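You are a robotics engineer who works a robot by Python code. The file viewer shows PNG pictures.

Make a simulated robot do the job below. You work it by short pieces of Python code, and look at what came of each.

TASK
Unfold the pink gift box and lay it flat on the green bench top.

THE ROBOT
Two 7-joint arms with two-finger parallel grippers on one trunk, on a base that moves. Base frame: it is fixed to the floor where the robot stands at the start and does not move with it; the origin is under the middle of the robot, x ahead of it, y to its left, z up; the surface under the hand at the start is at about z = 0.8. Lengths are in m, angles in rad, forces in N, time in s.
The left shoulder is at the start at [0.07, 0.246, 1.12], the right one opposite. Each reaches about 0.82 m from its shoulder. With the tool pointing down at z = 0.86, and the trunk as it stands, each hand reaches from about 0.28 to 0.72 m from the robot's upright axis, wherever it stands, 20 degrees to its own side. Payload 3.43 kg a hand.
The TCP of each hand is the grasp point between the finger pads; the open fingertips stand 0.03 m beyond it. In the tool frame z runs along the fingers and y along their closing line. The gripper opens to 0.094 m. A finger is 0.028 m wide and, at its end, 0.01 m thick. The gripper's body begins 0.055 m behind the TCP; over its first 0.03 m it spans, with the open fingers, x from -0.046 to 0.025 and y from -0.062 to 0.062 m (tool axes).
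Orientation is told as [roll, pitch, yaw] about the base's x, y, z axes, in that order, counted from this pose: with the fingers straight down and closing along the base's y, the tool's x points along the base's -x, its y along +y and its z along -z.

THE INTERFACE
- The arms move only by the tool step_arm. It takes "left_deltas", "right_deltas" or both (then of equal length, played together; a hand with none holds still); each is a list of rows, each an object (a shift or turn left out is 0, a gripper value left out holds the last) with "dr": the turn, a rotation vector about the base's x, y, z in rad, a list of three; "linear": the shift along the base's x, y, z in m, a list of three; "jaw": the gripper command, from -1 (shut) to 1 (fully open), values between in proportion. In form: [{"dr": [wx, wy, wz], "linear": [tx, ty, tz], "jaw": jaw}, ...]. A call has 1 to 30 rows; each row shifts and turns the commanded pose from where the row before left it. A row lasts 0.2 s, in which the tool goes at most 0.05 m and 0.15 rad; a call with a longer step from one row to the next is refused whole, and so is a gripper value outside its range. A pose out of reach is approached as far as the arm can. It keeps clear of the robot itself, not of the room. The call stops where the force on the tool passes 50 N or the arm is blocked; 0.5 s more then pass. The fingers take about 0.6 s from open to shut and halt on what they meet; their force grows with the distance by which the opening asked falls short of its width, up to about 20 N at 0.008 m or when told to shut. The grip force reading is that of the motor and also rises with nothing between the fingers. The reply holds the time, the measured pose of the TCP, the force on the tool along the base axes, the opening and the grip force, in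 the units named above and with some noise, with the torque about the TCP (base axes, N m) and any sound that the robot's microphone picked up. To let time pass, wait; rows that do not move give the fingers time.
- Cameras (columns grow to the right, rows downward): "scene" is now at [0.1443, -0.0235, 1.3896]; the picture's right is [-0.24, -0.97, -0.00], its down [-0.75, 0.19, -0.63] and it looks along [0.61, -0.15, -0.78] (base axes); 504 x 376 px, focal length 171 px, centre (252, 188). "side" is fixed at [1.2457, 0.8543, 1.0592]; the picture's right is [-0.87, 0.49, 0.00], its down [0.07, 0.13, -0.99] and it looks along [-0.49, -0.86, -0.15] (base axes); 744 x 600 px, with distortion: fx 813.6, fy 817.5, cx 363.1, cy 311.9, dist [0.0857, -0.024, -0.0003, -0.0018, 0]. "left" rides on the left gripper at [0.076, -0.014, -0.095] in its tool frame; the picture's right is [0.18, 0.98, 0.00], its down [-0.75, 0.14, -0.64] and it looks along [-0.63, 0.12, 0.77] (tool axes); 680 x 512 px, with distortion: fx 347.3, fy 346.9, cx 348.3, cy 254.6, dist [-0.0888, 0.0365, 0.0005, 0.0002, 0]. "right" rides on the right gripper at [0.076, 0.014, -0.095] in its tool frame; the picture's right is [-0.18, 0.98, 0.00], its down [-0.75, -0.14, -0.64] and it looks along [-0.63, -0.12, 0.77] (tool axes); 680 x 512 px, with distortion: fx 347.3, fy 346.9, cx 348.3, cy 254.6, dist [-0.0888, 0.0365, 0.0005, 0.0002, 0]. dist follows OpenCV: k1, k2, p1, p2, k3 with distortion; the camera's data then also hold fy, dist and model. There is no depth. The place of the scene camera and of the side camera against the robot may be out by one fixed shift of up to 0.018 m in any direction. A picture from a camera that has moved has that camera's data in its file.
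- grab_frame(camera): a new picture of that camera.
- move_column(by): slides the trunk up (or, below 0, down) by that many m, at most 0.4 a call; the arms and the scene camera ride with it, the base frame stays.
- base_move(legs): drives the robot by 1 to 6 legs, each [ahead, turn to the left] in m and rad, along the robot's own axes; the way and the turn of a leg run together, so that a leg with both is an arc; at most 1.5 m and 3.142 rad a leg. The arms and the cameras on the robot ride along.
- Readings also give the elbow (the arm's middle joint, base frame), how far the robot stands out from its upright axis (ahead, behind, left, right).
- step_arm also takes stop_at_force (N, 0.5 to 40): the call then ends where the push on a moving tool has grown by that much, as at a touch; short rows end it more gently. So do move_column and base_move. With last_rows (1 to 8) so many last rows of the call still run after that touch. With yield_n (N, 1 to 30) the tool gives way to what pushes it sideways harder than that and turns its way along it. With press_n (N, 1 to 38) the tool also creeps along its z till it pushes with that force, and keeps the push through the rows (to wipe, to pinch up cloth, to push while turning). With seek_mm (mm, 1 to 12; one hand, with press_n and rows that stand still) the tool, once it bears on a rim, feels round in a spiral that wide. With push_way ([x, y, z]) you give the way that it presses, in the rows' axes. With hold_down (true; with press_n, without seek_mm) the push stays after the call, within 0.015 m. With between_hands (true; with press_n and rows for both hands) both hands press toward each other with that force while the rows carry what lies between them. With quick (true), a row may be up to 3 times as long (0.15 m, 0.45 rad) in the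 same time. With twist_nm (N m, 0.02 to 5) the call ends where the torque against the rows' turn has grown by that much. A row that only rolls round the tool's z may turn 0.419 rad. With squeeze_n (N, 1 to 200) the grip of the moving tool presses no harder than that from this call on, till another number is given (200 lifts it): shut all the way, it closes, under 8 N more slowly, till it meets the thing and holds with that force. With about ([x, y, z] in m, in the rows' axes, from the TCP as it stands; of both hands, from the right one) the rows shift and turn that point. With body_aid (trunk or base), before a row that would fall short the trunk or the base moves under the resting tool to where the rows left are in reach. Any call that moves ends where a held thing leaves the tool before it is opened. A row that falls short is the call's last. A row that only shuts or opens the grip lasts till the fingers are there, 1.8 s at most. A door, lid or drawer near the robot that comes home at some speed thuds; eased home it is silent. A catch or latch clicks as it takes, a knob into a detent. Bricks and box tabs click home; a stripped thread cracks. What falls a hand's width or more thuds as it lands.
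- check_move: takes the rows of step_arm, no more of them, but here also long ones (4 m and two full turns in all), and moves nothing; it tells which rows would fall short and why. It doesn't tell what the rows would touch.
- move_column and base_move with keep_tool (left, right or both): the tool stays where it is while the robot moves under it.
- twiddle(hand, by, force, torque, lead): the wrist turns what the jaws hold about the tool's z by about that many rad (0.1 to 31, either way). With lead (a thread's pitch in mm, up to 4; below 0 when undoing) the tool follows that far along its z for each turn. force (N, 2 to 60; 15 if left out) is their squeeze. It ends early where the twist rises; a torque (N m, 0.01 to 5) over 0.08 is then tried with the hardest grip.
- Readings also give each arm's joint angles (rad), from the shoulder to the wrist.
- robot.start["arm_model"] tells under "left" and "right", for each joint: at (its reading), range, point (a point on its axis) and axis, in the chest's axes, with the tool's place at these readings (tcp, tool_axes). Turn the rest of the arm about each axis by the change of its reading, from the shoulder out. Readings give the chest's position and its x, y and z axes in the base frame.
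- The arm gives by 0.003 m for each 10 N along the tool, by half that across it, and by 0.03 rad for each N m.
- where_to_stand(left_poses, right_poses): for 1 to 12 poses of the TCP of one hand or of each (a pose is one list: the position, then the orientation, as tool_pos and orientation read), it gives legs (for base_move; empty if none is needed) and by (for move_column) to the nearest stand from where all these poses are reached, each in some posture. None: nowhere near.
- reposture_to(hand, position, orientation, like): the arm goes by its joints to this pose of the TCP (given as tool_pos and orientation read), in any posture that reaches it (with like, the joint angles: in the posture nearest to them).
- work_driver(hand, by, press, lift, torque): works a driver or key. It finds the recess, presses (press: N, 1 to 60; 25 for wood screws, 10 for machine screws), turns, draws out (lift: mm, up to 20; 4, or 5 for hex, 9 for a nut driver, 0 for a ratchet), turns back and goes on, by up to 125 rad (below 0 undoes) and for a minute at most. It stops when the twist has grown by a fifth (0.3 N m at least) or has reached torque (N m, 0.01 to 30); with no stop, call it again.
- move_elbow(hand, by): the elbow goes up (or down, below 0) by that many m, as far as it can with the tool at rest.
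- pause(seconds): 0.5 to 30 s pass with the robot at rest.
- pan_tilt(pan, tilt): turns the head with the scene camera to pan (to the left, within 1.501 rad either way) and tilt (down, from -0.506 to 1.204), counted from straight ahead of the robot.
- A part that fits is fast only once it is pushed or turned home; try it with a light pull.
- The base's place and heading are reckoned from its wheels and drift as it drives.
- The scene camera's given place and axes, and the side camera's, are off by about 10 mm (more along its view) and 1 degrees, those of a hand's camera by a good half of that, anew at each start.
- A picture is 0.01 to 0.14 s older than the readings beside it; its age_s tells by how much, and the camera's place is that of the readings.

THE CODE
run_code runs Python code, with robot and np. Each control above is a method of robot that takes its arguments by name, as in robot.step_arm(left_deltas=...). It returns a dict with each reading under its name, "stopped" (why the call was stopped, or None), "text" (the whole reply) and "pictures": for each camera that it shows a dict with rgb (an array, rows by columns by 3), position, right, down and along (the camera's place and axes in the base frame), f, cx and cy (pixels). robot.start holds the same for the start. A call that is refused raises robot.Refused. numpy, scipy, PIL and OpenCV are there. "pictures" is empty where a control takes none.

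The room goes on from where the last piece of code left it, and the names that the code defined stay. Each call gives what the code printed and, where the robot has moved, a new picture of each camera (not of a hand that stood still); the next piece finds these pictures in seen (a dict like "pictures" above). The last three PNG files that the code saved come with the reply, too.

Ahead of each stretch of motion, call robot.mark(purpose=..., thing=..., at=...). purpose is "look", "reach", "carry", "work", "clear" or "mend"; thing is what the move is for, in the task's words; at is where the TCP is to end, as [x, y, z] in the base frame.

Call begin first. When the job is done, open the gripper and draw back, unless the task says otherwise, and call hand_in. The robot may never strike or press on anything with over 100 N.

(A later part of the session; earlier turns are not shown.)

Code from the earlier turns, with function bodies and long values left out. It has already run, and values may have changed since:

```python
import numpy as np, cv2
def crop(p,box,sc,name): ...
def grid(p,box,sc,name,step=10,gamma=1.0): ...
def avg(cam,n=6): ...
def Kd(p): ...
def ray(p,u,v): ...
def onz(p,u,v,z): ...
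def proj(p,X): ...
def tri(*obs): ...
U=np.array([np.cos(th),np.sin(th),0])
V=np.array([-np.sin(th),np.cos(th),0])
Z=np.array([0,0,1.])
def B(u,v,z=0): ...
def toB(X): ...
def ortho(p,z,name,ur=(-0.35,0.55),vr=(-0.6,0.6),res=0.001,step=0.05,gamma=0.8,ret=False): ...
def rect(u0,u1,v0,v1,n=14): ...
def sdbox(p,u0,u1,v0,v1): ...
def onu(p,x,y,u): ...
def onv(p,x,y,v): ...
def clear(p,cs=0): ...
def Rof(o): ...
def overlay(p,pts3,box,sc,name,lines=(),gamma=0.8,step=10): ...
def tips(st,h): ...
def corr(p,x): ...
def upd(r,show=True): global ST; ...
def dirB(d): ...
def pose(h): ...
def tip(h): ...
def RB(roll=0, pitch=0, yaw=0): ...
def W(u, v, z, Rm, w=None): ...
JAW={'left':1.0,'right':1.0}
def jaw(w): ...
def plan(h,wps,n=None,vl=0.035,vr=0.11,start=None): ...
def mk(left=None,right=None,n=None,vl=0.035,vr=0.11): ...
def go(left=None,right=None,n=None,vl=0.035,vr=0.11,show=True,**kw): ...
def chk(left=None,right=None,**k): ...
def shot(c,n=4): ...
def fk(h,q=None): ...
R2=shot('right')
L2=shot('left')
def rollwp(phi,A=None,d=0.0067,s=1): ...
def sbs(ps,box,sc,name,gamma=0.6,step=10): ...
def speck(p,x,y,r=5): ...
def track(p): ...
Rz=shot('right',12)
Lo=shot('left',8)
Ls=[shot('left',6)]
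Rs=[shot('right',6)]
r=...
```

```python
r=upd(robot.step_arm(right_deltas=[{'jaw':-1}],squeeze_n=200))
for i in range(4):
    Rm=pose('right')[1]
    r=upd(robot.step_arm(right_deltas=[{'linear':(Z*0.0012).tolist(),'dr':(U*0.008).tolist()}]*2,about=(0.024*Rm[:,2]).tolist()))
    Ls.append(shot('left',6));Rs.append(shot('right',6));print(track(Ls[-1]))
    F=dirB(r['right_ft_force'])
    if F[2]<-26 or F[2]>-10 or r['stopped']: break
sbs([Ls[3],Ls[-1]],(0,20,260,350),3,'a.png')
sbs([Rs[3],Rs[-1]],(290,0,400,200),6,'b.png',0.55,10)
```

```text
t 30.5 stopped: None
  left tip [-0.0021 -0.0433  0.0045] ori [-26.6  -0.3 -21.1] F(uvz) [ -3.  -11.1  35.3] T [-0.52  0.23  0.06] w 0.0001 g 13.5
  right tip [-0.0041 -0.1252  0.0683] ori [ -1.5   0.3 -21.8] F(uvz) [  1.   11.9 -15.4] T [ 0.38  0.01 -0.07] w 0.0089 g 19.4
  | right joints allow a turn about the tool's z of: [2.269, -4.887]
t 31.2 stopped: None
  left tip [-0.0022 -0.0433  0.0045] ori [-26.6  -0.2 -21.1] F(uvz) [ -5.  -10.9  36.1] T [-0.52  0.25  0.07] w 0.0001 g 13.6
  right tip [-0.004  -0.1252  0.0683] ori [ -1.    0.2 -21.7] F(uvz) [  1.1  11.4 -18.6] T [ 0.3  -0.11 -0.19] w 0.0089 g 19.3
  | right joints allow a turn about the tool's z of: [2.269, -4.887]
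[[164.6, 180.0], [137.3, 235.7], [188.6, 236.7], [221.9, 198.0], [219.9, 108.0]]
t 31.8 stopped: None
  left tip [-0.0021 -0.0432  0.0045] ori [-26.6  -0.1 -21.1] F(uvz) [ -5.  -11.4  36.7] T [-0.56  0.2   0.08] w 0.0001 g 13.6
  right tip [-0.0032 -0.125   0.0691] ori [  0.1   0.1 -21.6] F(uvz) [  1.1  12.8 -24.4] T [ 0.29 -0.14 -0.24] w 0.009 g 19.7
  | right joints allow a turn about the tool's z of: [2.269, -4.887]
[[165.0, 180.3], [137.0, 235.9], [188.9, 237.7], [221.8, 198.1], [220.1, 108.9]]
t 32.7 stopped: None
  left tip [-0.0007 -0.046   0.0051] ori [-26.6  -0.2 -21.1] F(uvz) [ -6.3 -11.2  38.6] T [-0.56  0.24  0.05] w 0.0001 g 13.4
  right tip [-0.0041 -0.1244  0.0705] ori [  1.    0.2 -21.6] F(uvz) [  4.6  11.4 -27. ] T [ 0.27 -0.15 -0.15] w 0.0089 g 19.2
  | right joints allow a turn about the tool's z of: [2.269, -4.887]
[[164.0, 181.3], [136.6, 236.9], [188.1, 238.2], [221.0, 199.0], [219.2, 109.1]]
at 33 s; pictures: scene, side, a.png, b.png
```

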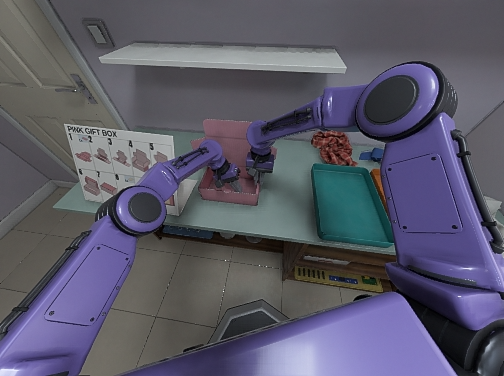

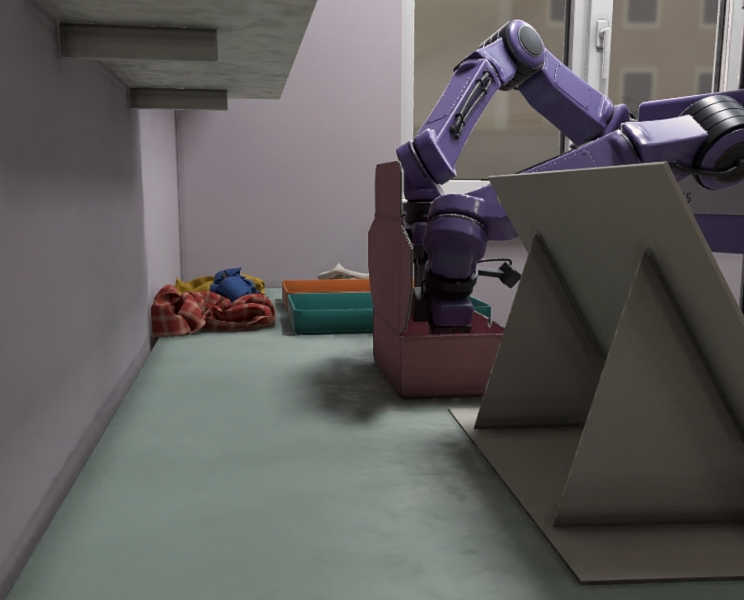

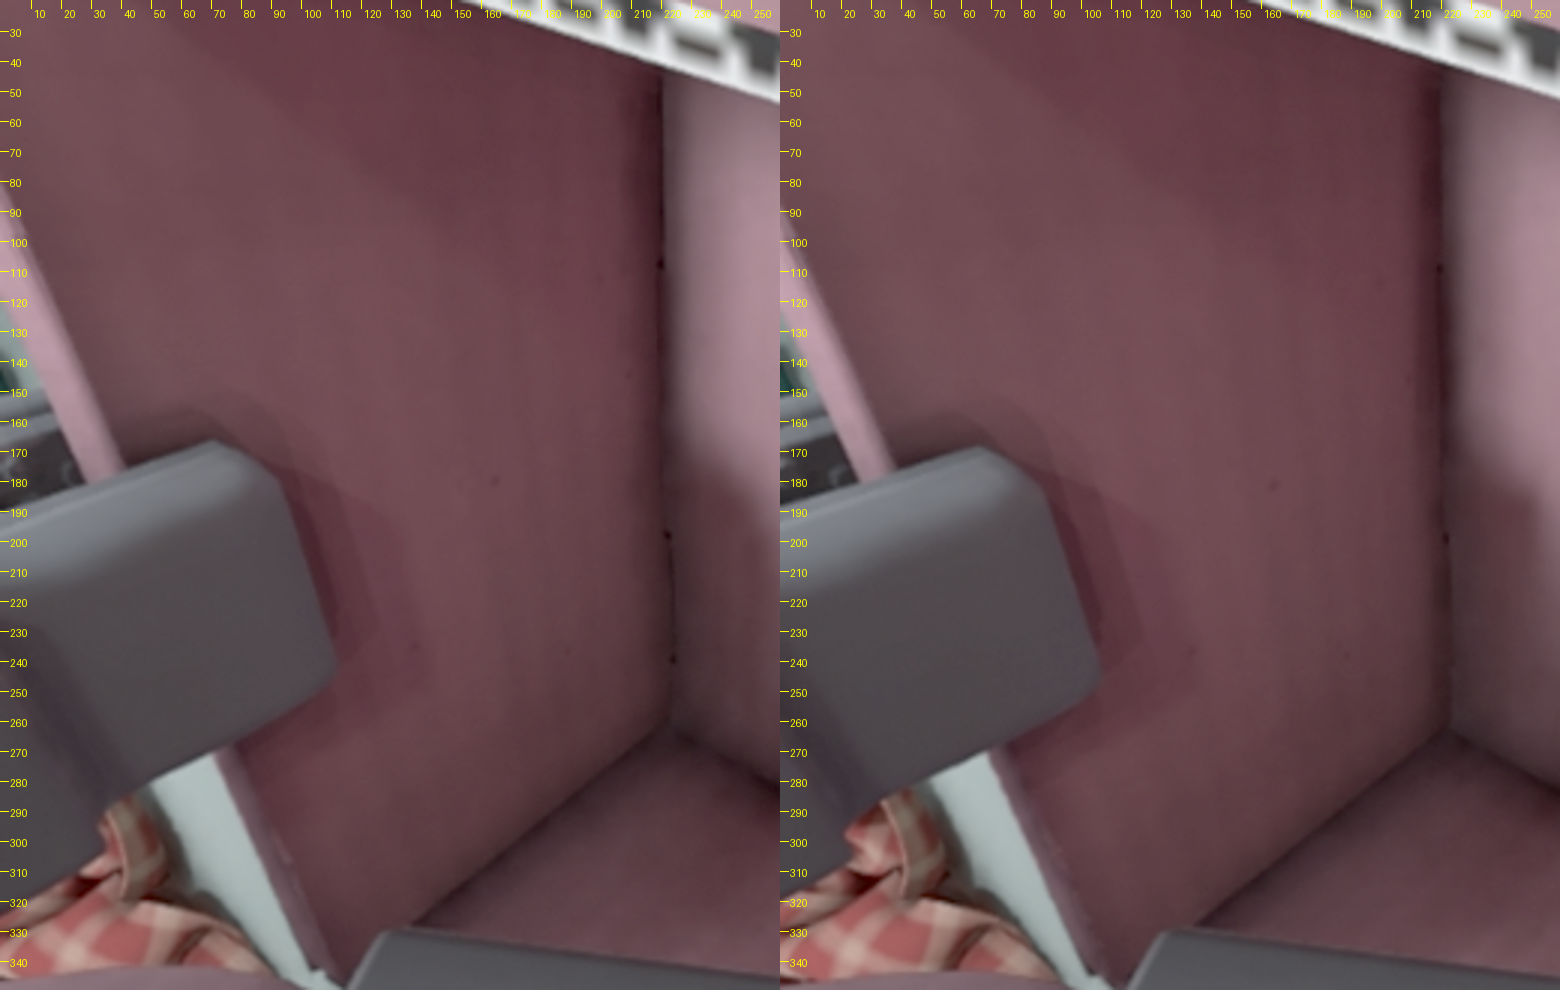

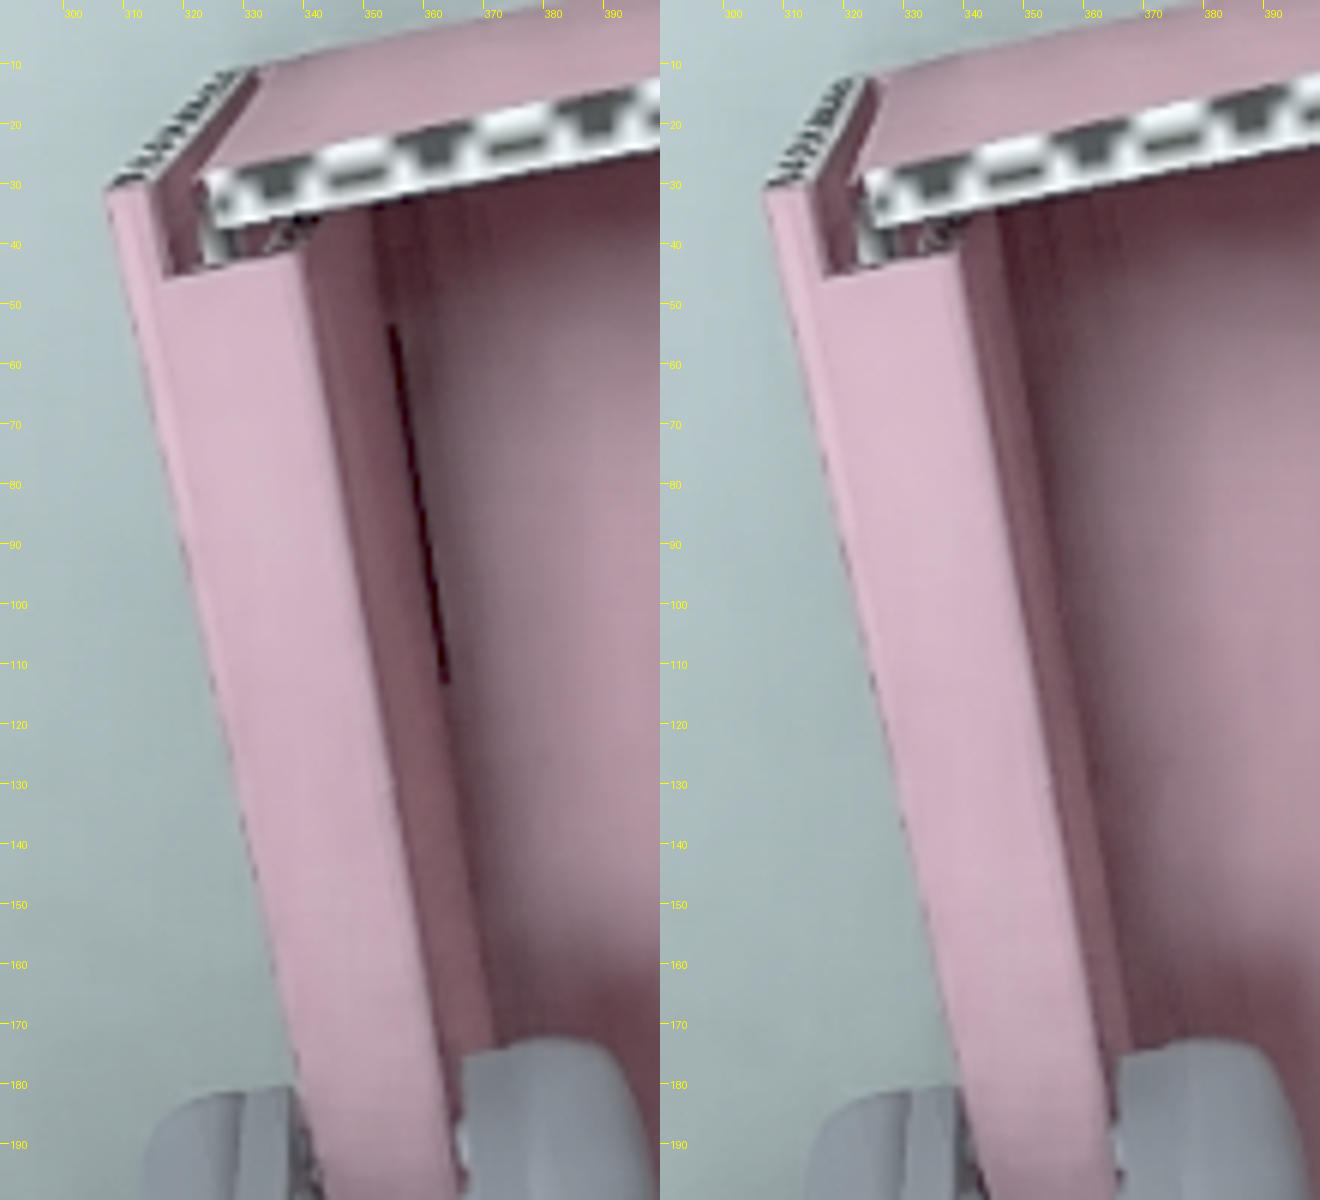

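```python
robot.mark(purpose='clear',thing='right side wall of the pink gift box',at=W(-0.004,-0.124,0.070,RB())[0].tolist())
r=upd(robot.step_arm(right_deltas=[{'linear':(V*0.002-Z*0.003).tolist()}]*2+[{'linear':(V*0.001-Z*0.002).tolist(),'jaw':jaw(0.025)}]));JAW['right']=jaw(0.025)
Lf=shot('left',12);Rf=shot('right',12)
print(track(L2),track(Lf))
sbs([L2,Lo,Ls[3],Ls[-1],Lf],(200,30,250,280),6,'a.png',0.45)
sbs([R2,Rs[0],Rs[-1],Rf],(325,25,385,135),8,'b.png',0.45,10)
```

```text
t 33.8 stopped: None
  left tip [-0.0009 -0.0459  0.0045] ori [-26.2  -0.7 -21.3] F(uvz) [  4.  -12.   34.3] T [-0.54 -0.01  0.05] w 0.0001 g 14.5
  right tip [-0.0023 -0.1251  0.0742] ori [  0.6   0.  -21.8] F(uvz) [-0.1 -0.5  0.2] T [-0.   -0.02  0.01] w 0.0248 g 0.1
  | right joints allow a turn about the tool's z of: [2.269, -4.712]
[[172.8, 184.6], [147.0, 240.0], [195.7, 240.8], [225.9, 202.1], [224.6, 113.0]] [[164.6, 182.1], [138.1, 237.7], [189.4, 238.0], [221.8, 199.0], [219.0, 109.1]]
at 34 s; pictures: scene, right, side, a.png, b.png
```

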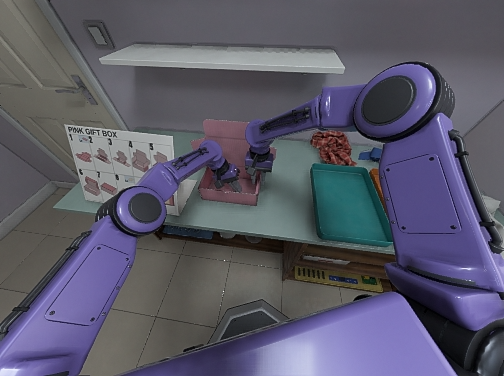

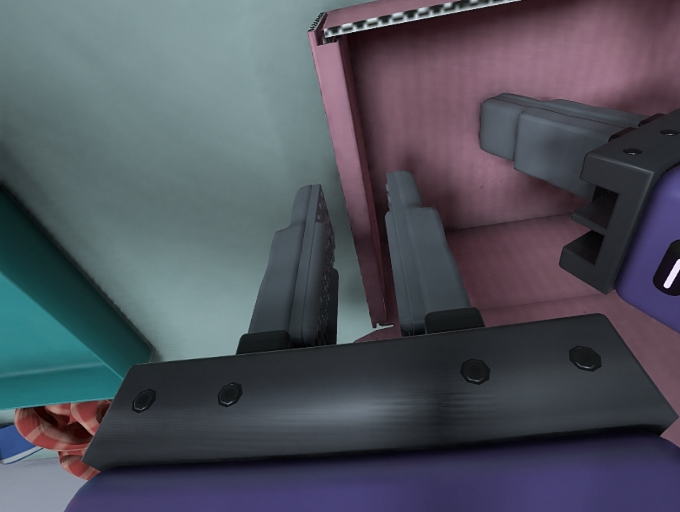

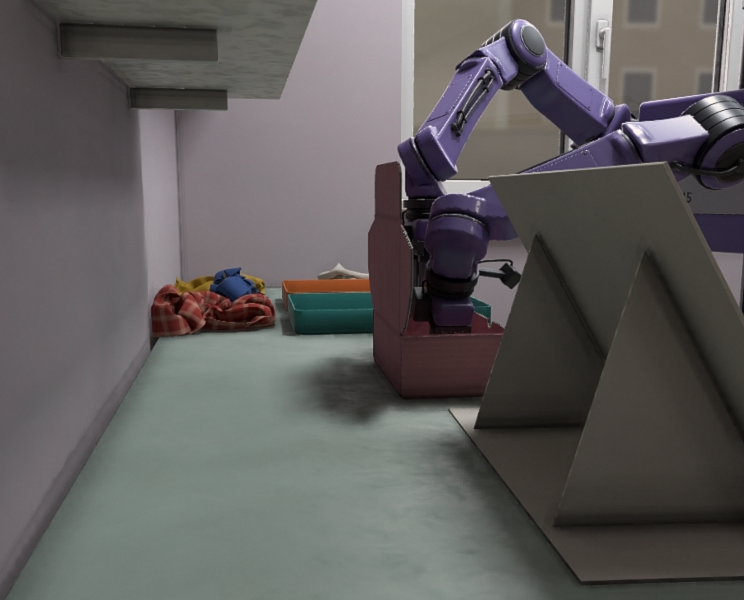

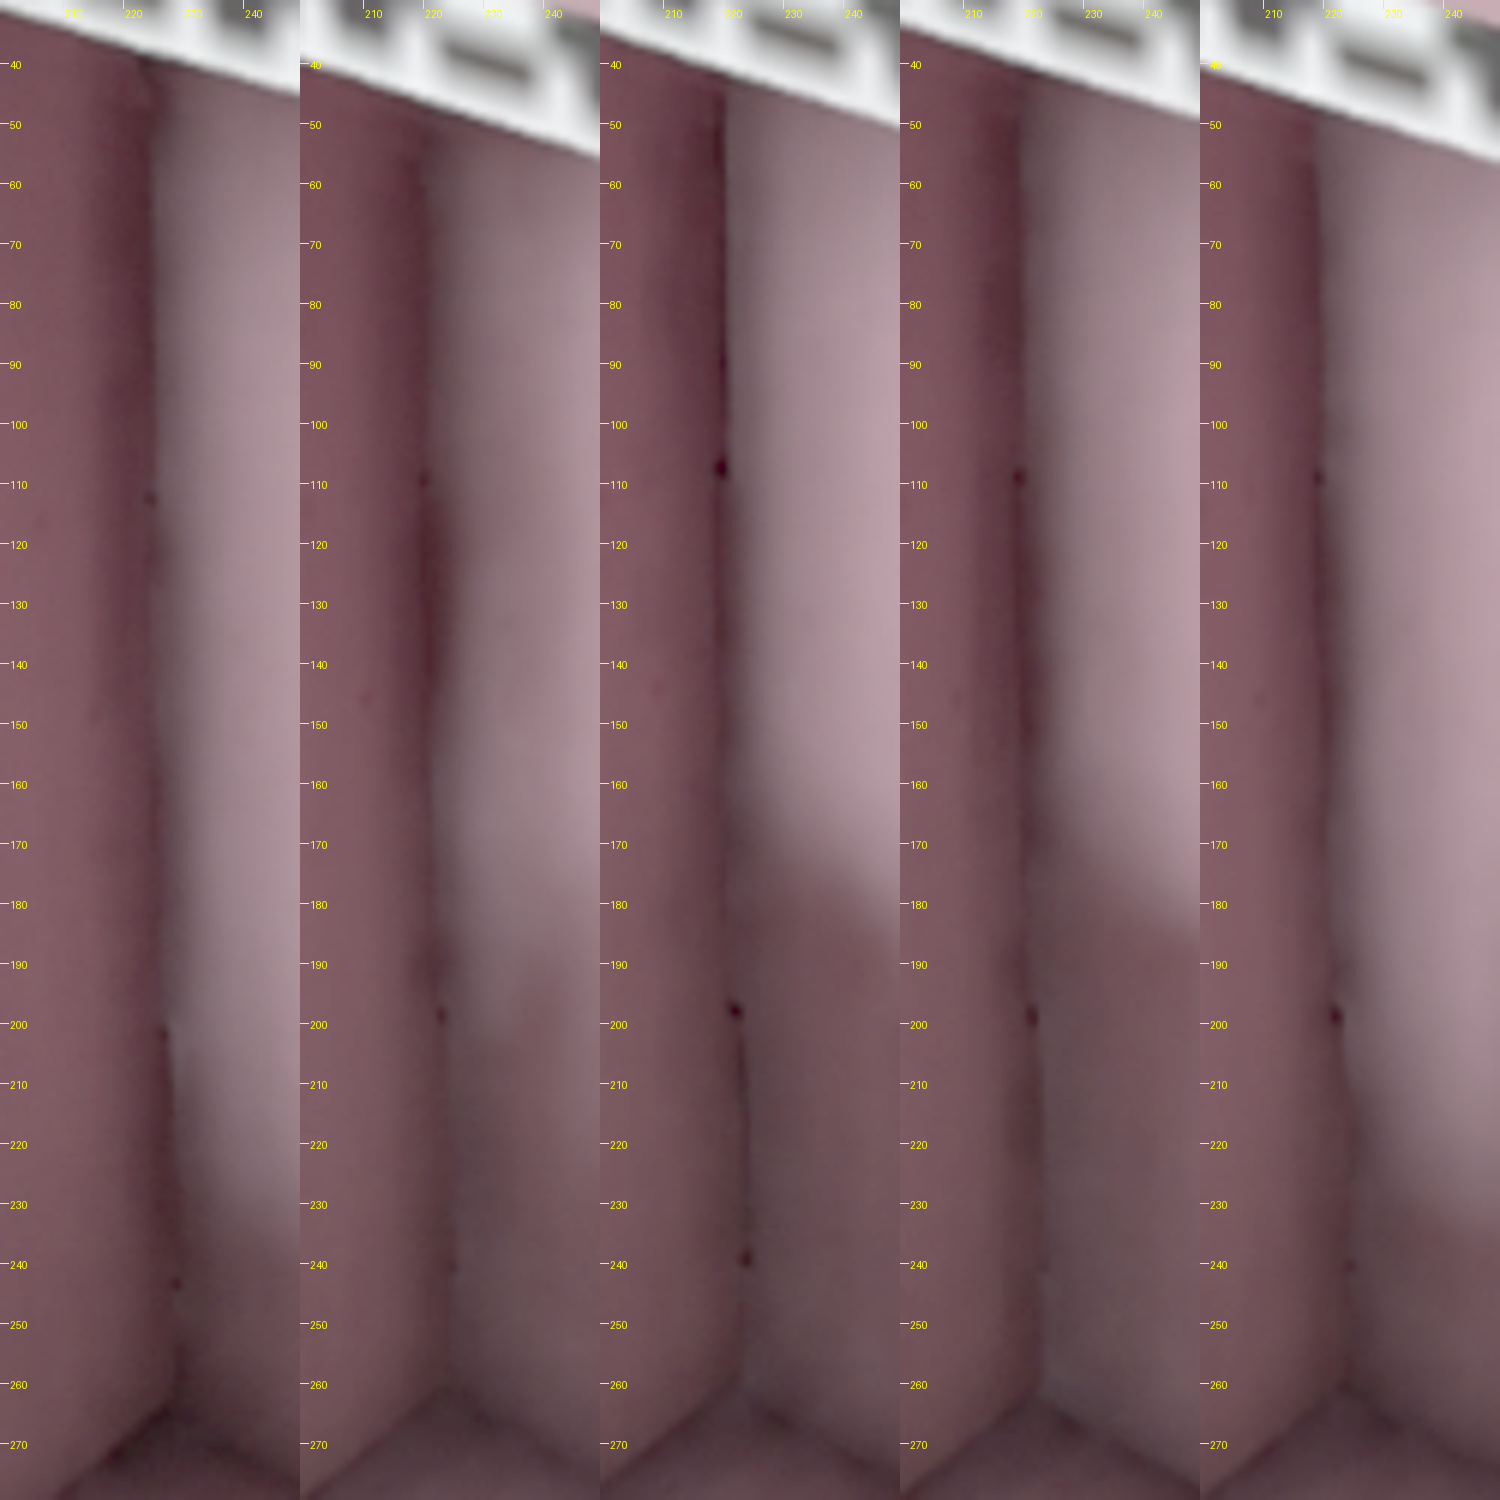

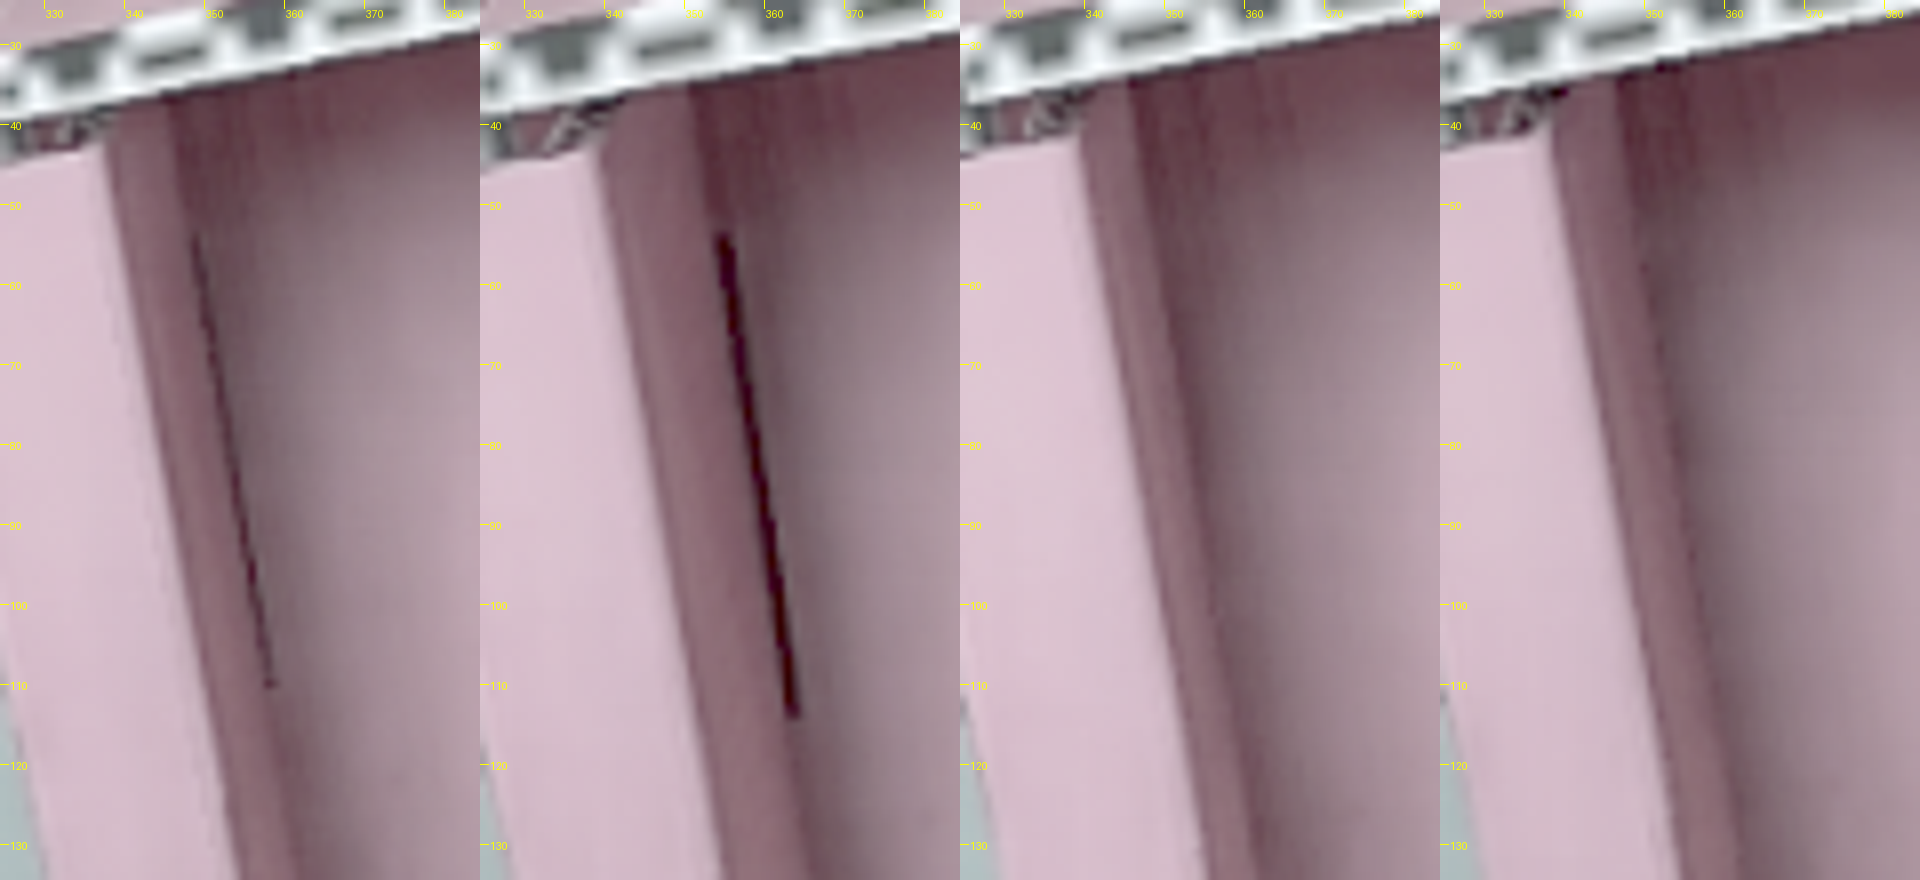

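```python
g=robot.grab_frame(camera='side'); print([k for k in g.keys()])
print('front wall top',[toB(onz(Rf,x,y,0.877)) for x,y in [(323,28),(325,37),(420,11),(422,19)]],'strip',[toB(onz(Rf,x,y,0.877)) for x,y in [(316,46),(338,42),(373,327),(386,323)]])
RF=RB(roll=20)
chk(right=[W(-0.02,-0.112,0.09,RB(roll=10),0.0),W(-0.045,-0.097,0.085,RF,0.0),W(-0.05,-0.095,0.066,RF,0.0)])
```

```text
['stopped', 'text', 'taken', 'pictures']
front wall top [array([-0.0705, -0.1234,  0.077 ]), array([-0.068 , -0.1233,  0.077 ]), array([-0.0696, -0.0945,  0.077 ]), array([-0.0675, -0.094 ,  0.077 ])] strip [array([-0.0662, -0.1266,  0.077 ]), array([-0.066 , -0.1197,  0.077 ]), array([ 0.0731, -0.1285,  0.077 ]), array([ 0.071, -0.121,  0.077])]
every row is in reach
at 34 s; pictures: scene, side
```

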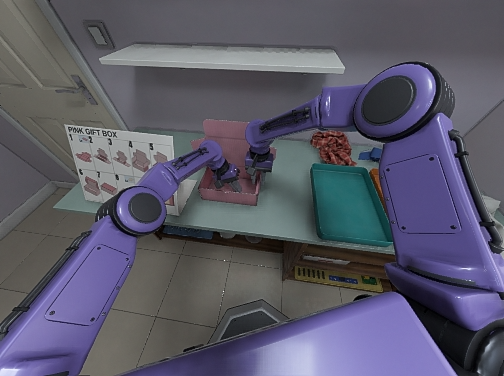

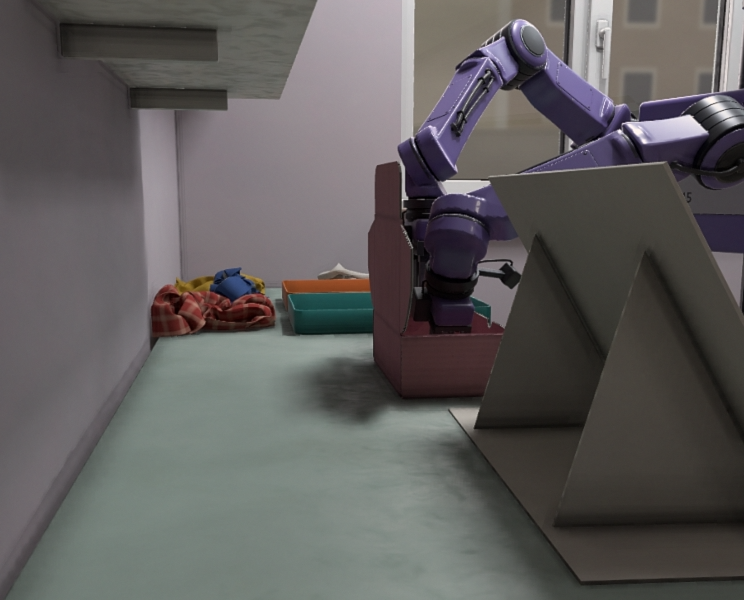

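```python
robot.mark(purpose='reach',thing='front wall of the pink gift box',at=W(-0.05,-0.095,0.066,RF)[0].tolist())
go(right=[W(-0.006,-0.124,0.088,RB(roll=3),0.025),W(-0.042,-0.097,0.088,RB(roll=17),0.0),W(-0.050,-0.095,0.066,RF,0.0)],vl=0.02)
def meanF(h,t=0.6):
    r=robot.pause(seconds=t); upd(r,False); return dirB(r[h+'_ft_force']).round(2),dirB(r[h+'_ft_torque']).round(3)
Ra=shot('right');La=shot('left')
robot.mark(purpose='work',thing='front wall of the pink gift box: ease it outward',at=W(-0.066,-0.095,0.066,RF)[0].tolist())
Rs=[Ra];Ls=[La]
for i in range(6):
    r=upd(robot.step_arm(right_deltas=[{'linear':(-U*(0.003 if i==0 else 0.002)).tolist()},{},{},{}]),False)
    F=dirB(r['right_ft_force']); print(toB(tip('right')),F,r['stopped'],[l for l in r['text'].split('\n') if 'mean' in l or 'sound' in l or 'click' in l])
    Rs.append(shot('right'));Ls.append(shot('left'))
    if F[0]>8: break
sbs([Rs[0],Rs[-1]],(230,60,450,260),4,'a.png',0.6,10)
```

```text
t 35.5 stopped: None
  left tip [-0.0008 -0.0458  0.0045] ori [-26.1  -0.7 -21.1] F(uvz) [ 3.  -8.9 33.6] T [-0.43  0.06  0.06] w 0.0001 g 13.7
  right tip [-0.0509 -0.0943  0.0652] ori [ 19.9  -0.3 -21.3] F(uvz) [0.  0.2 0.1] T [0. 0. 0.] w 0.0001 g 15.5
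  | right joints allow a turn about the tool's z of: [2.793, -4.712]
[-0.0531 -0.0935  0.0666] [1.3561 0.1043 0.1   ] None ['left_mean force: [-1.41, -9.43, 34.95]', 'right_mean force: [1.37, -0.37, 0.12]']
[-0.0568 -0.0936  0.0655] [ 0.7922 -1.1926 -0.8   ] None ['left_mean force: [-1.77, -9.42, 34.64]', 'right_mean force: [1.89, -0.83, 0.27]']
[-0.0575 -0.0932  0.0654] [ 1.5958 -0.2312 -0.3   ] None ['left_mean force: [-1.67, -9.12, 34.46]', 'right_mean force: [1.28, -0.83, -0.01]']
[-0.0587 -0.0946  0.0653] [2.2302 0.3411 0.8   ] None ['left_mean force: [-2.28, -8.98, 35.0]', 'right_mean force: [2.47, -1.1, 0.51]']
[-0.0589 -0.0945  0.0658] [ 7.0147 -0.8911  0.7   ] None ['left_mean force: [-3.18, -9.0, 35.45]', 'right_mean force: [6.29, -2.34, 0.41]']
[-0.0594 -0.0941  0.0669] [10.5531  1.0401  0.1   ] None ['left_mean force: [-4.56, -7.88, 36.32]', 'right_mean force: [10.09, -3.6, -0.56]']
at 41 s; pictures: scene, right, side, a.png
```

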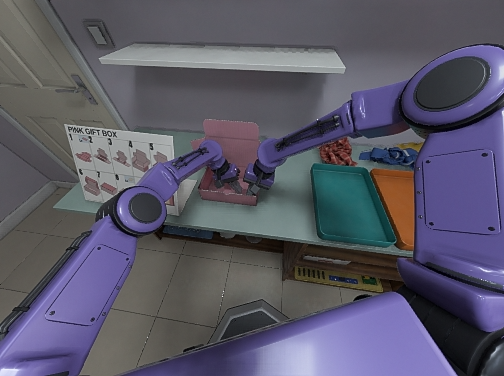

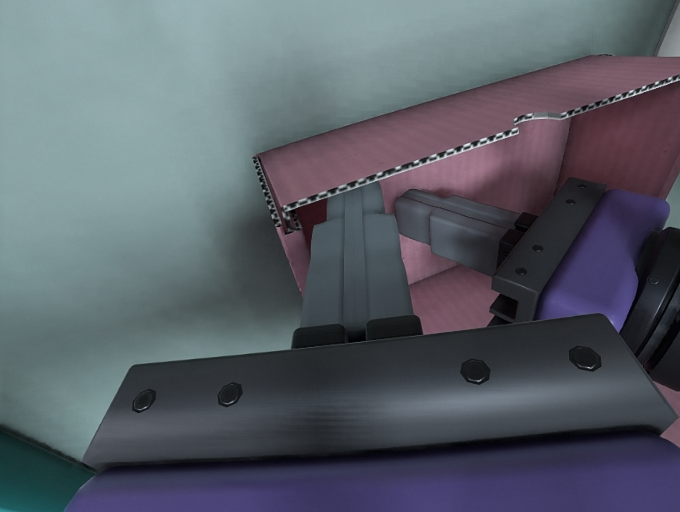

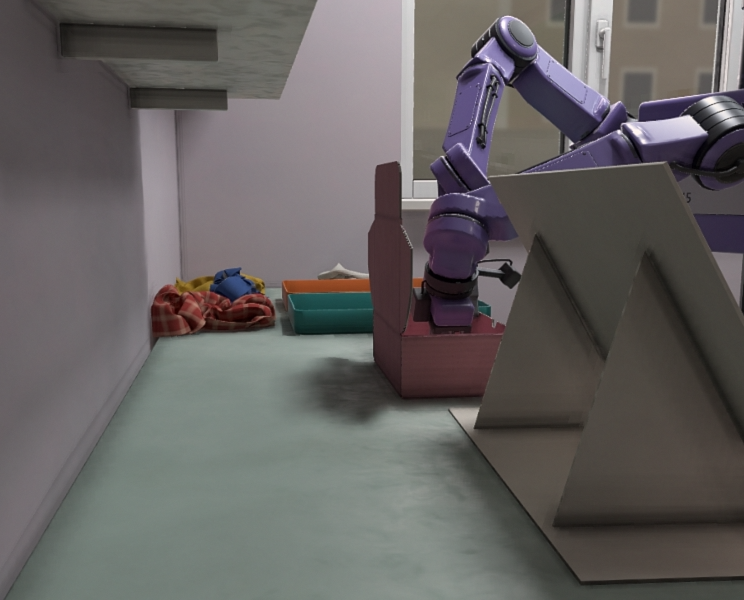

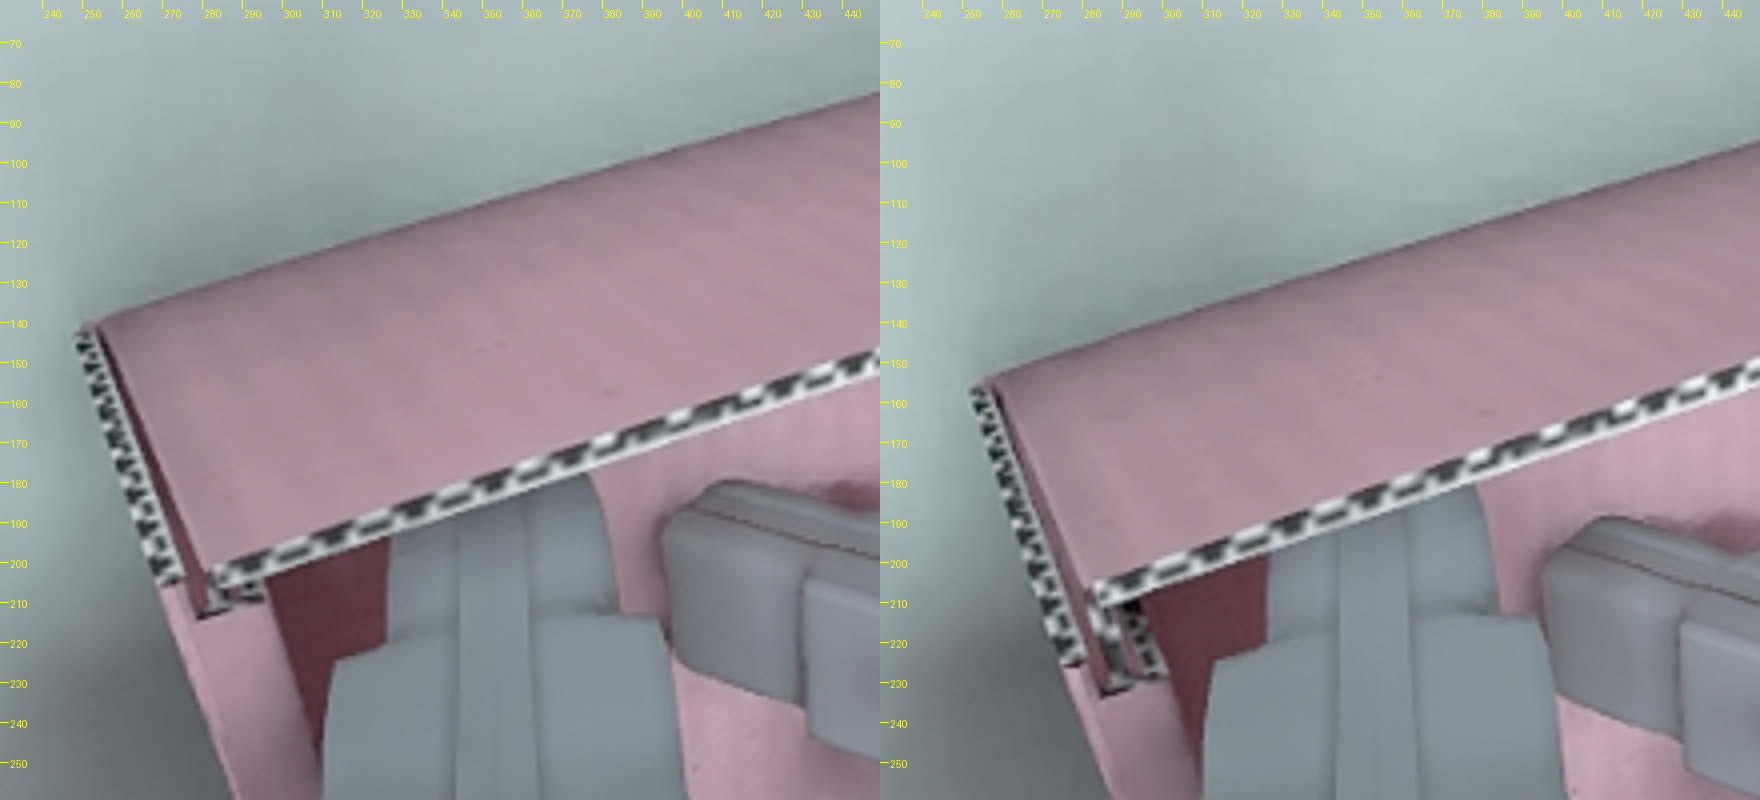

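```python
robot.mark(purpose='reach',thing='right side wall of the pink gift box',at=W(-0.018,-0.124,0.057,RB(roll=1))[0].tolist())
r=upd(robot.step_arm(right_deltas=[{'linear':(U*0.009+Z*0.002).tolist()}]),False)
go(right=[W(-0.042,-0.098,0.088,RB(roll=15),0.005),W(-0.02,-0.123,0.088,RB(roll=3),0.026),W(-0.018,-0.124,0.057,RB(roll=1),0.022)],vl=0.02)
Ra=shot('right',8)
print('strip',[toB(onz(Ra,x,y,0.877)) for x,y in [(320,80)]])
grid(Ra,(280,20,440,260),4.5,'a.png',10,0.6)
```

```text
t 44.1 stopped: None
  left tip [-0.0009 -0.0458  0.0049] ori [-26.2  -0.7 -21.1] F(uvz) [ 2.6 -8.3 34.5] T [-0.48  0.04  0.09] w 0.0001 g 13.9
  right tip [-0.0179 -0.1235  0.0569] ori [  1.    0.1 -21.5] F(uvz) [ 0.1  0.3 -0.1] T [ 0.04 -0.01 -0.02] w 0.0225 g 0.1
  | right joints allow a turn about the tool's z of: [2.269, -4.887]
strip [array([-0.0726, -0.1248,  0.077 ])]
at 44 s; pictures: scene, right, side, a.png
```

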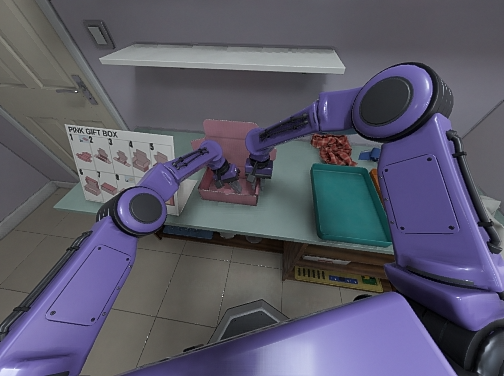

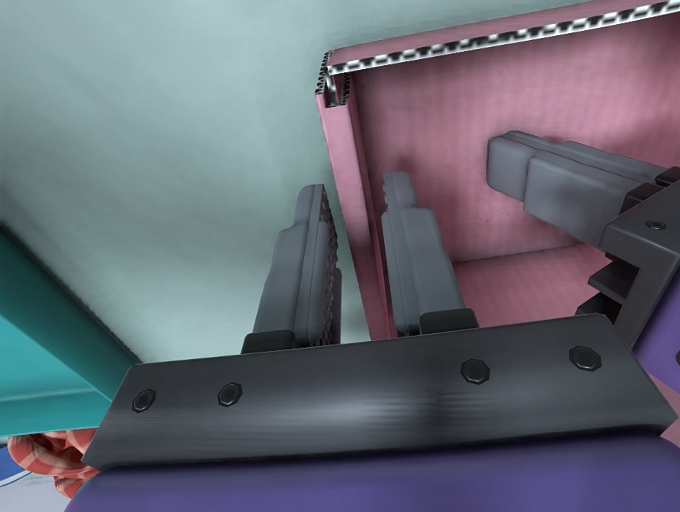

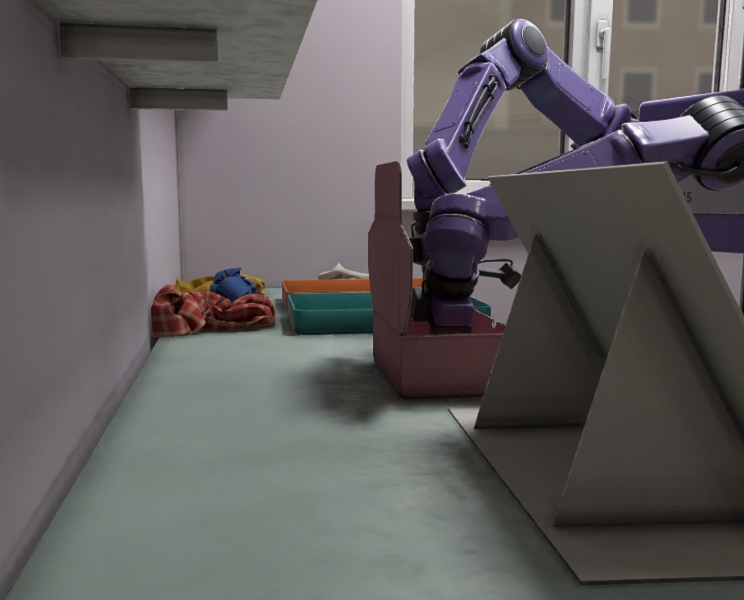

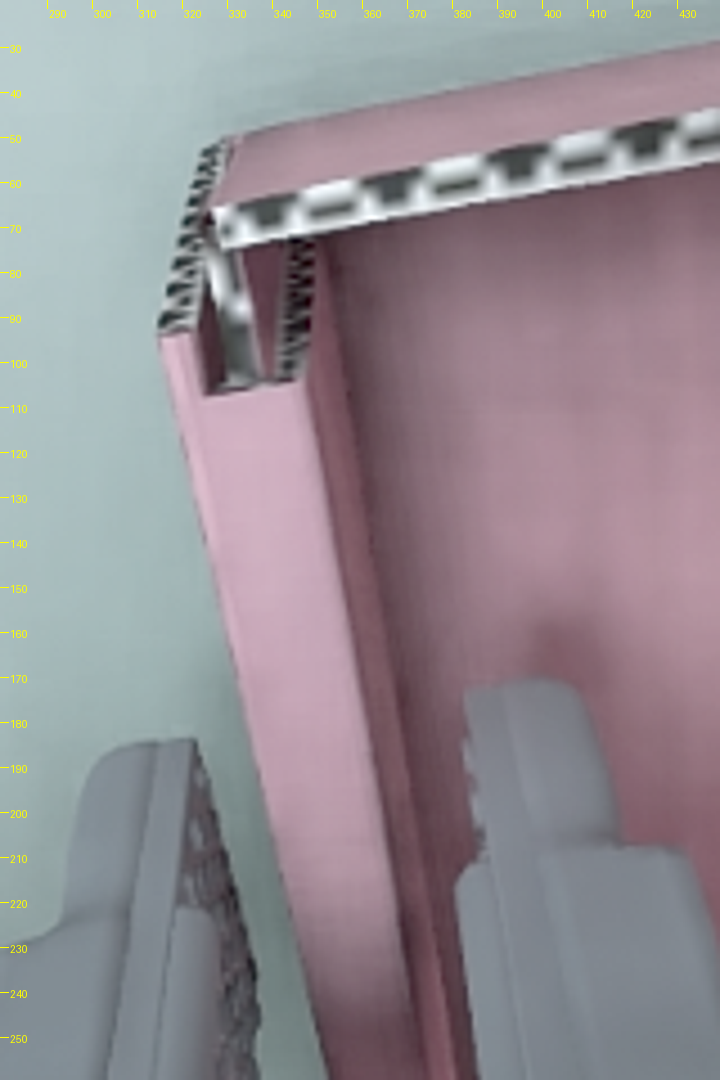

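```python
robot.mark(purpose='work',thing='right inner wall of the pink gift box: rock its tabs out',at=W(-0.018,-0.124,0.066,RB(roll=2))[0].tolist())
r=upd(robot.step_arm(right_deltas=[{'jaw':-1}],squeeze_n=16)); JAW['right']=-1
Ls=[shot('left',8)];Rs=[shot('right',8)]
def tr2(p): return [speck(p,*a).tolist() for a in [(165,182),(138,237),(189,238),(222,199),(219,109)]]
print(tr2(Ls[-1]))
ab=lambda d=0.02:(d*pose('right')[1][:,2]).tolist()
r=upd(robot.step_arm(right_deltas=[{'linear':(Z*0.0035).tolist()}]*2+[{'linear':(Z*0.0005).tolist(),'dr':(U*np.radians(1.75)).tolist()}]*2,about=ab()))
Ls.append(shot('left',8));Rs.append(shot('right',8));print(tr2(Ls[-1]))
r=upd(robot.step_arm(right_deltas=[{'linear':(Z*0.0002).tolist(),'dr':(U*np.radians(-3)).tolist()}]*2,about=ab()))
Ls.append(shot('left',8));Rs.append(shot('right',8));print(tr2(Ls[-1]))
r=upd(robot.step_arm(right_deltas=[{'linear':(Z*0.0002).tolist(),'dr':(U*np.radians(3)).tolist()}]*2,about=ab()))
Ls.append(shot('left',8));Rs.append(shot('right',8));print(tr2(Ls[-1]))
sbs(Ls,(200,30,250,280),5,'a.png',0.45)
sbs(Rs,(305,40,385,190),5.5,'b.png',0.5,10)
```

```text
t 45.5 stopped: None
  left tip [-0.0009 -0.0458  0.0049] ori [-26.2  -0.7 -21.1] F(uvz) [ 2.2 -8.5 33.6] T [-0.47  0.07  0.1 ] w 0.0001 g 14.0
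  right tip [-0.0179 -0.1238  0.0572] ori [  1.   -0.1 -21.7] F(uvz) [ 0.3 -0.4  1.9] T [-0.12  0.11 -0.21] w 0.0089 g 14.2
  | right joints allow a turn about the tool's z of: [2.269, -4.887]
[[163.7, 181.1], [137.4, 236.9], [188.1, 237.3], [221.1, 198.8], [218.7, 108.0]]
t 46.8 stopped: None
  left tip [-0.0008 -0.0456  0.0049] ori [-26.2  -0.3 -21.1] F(uvz) [-2.1 -8.7 37.3] T [-0.48  0.16  0.15] w 0.0001 g 13.7
  right tip [-0.0173 -0.1232  0.0573] ori [  4.    0.3 -21.7] F(uvz) [ -0.6   1.5 -22.5] T [-0.33 -0.02 -0.11] w 0.0097 g 15.6
  | right joints allow a turn about the tool's z of: [2.443, -4.712]
[[164.0, 181.1], [137.0, 236.8], [188.6, 237.8], [221.1, 199.0], [220.1, 109.1]]
t 47.8 stopped: None
  left tip [-0.0015 -0.0445  0.0035] ori [-26.2  -0.4 -21.1] F(uvz) [-2.9 -7.3 37. ] T [-0.41  0.16  0.09] w 0.0001 g 13.6
  right tip [-0.0173 -0.1247  0.0587] ori [ -0.9   0.2 -21.4] F(uvz) [ -0.2   2.  -20.4] T [ 0.17  0.03 -0.13] w 0.0091 g 13.9
  | right joints allow a turn about the tool's z of: [2.269, -4.887]
[[162.7, 181.2], [136.3, 237.0], [187.6, 237.6], [220.8, 204.1], [218.0, 108.1]]
t 48.6 stopped: None
  left tip [-0.0014 -0.0445  0.0034] ori [-26.3  -0.3 -21. ] F(uvz) [-3.  -8.  35.9] T [-0.44  0.18  0.15] w 0.0001 g 13.6
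  right tip [-0.016  -0.1229  0.0584] ori [  4.    0.  -21.6] F(uvz) [  0.1   2.8 -20.9] T [-0.25 -0.09 -0.04] w 0.0097 g 15.6
  | right joints allow a turn about the tool's z of: [2.443, -4.712]
[[163.8, 181.7], [137.0, 236.9], [188.4, 238.4], [221.1, 199.1], [220.0, 109.1]]
at 49 s; pictures: scene, right, side, a.png, b.png
```

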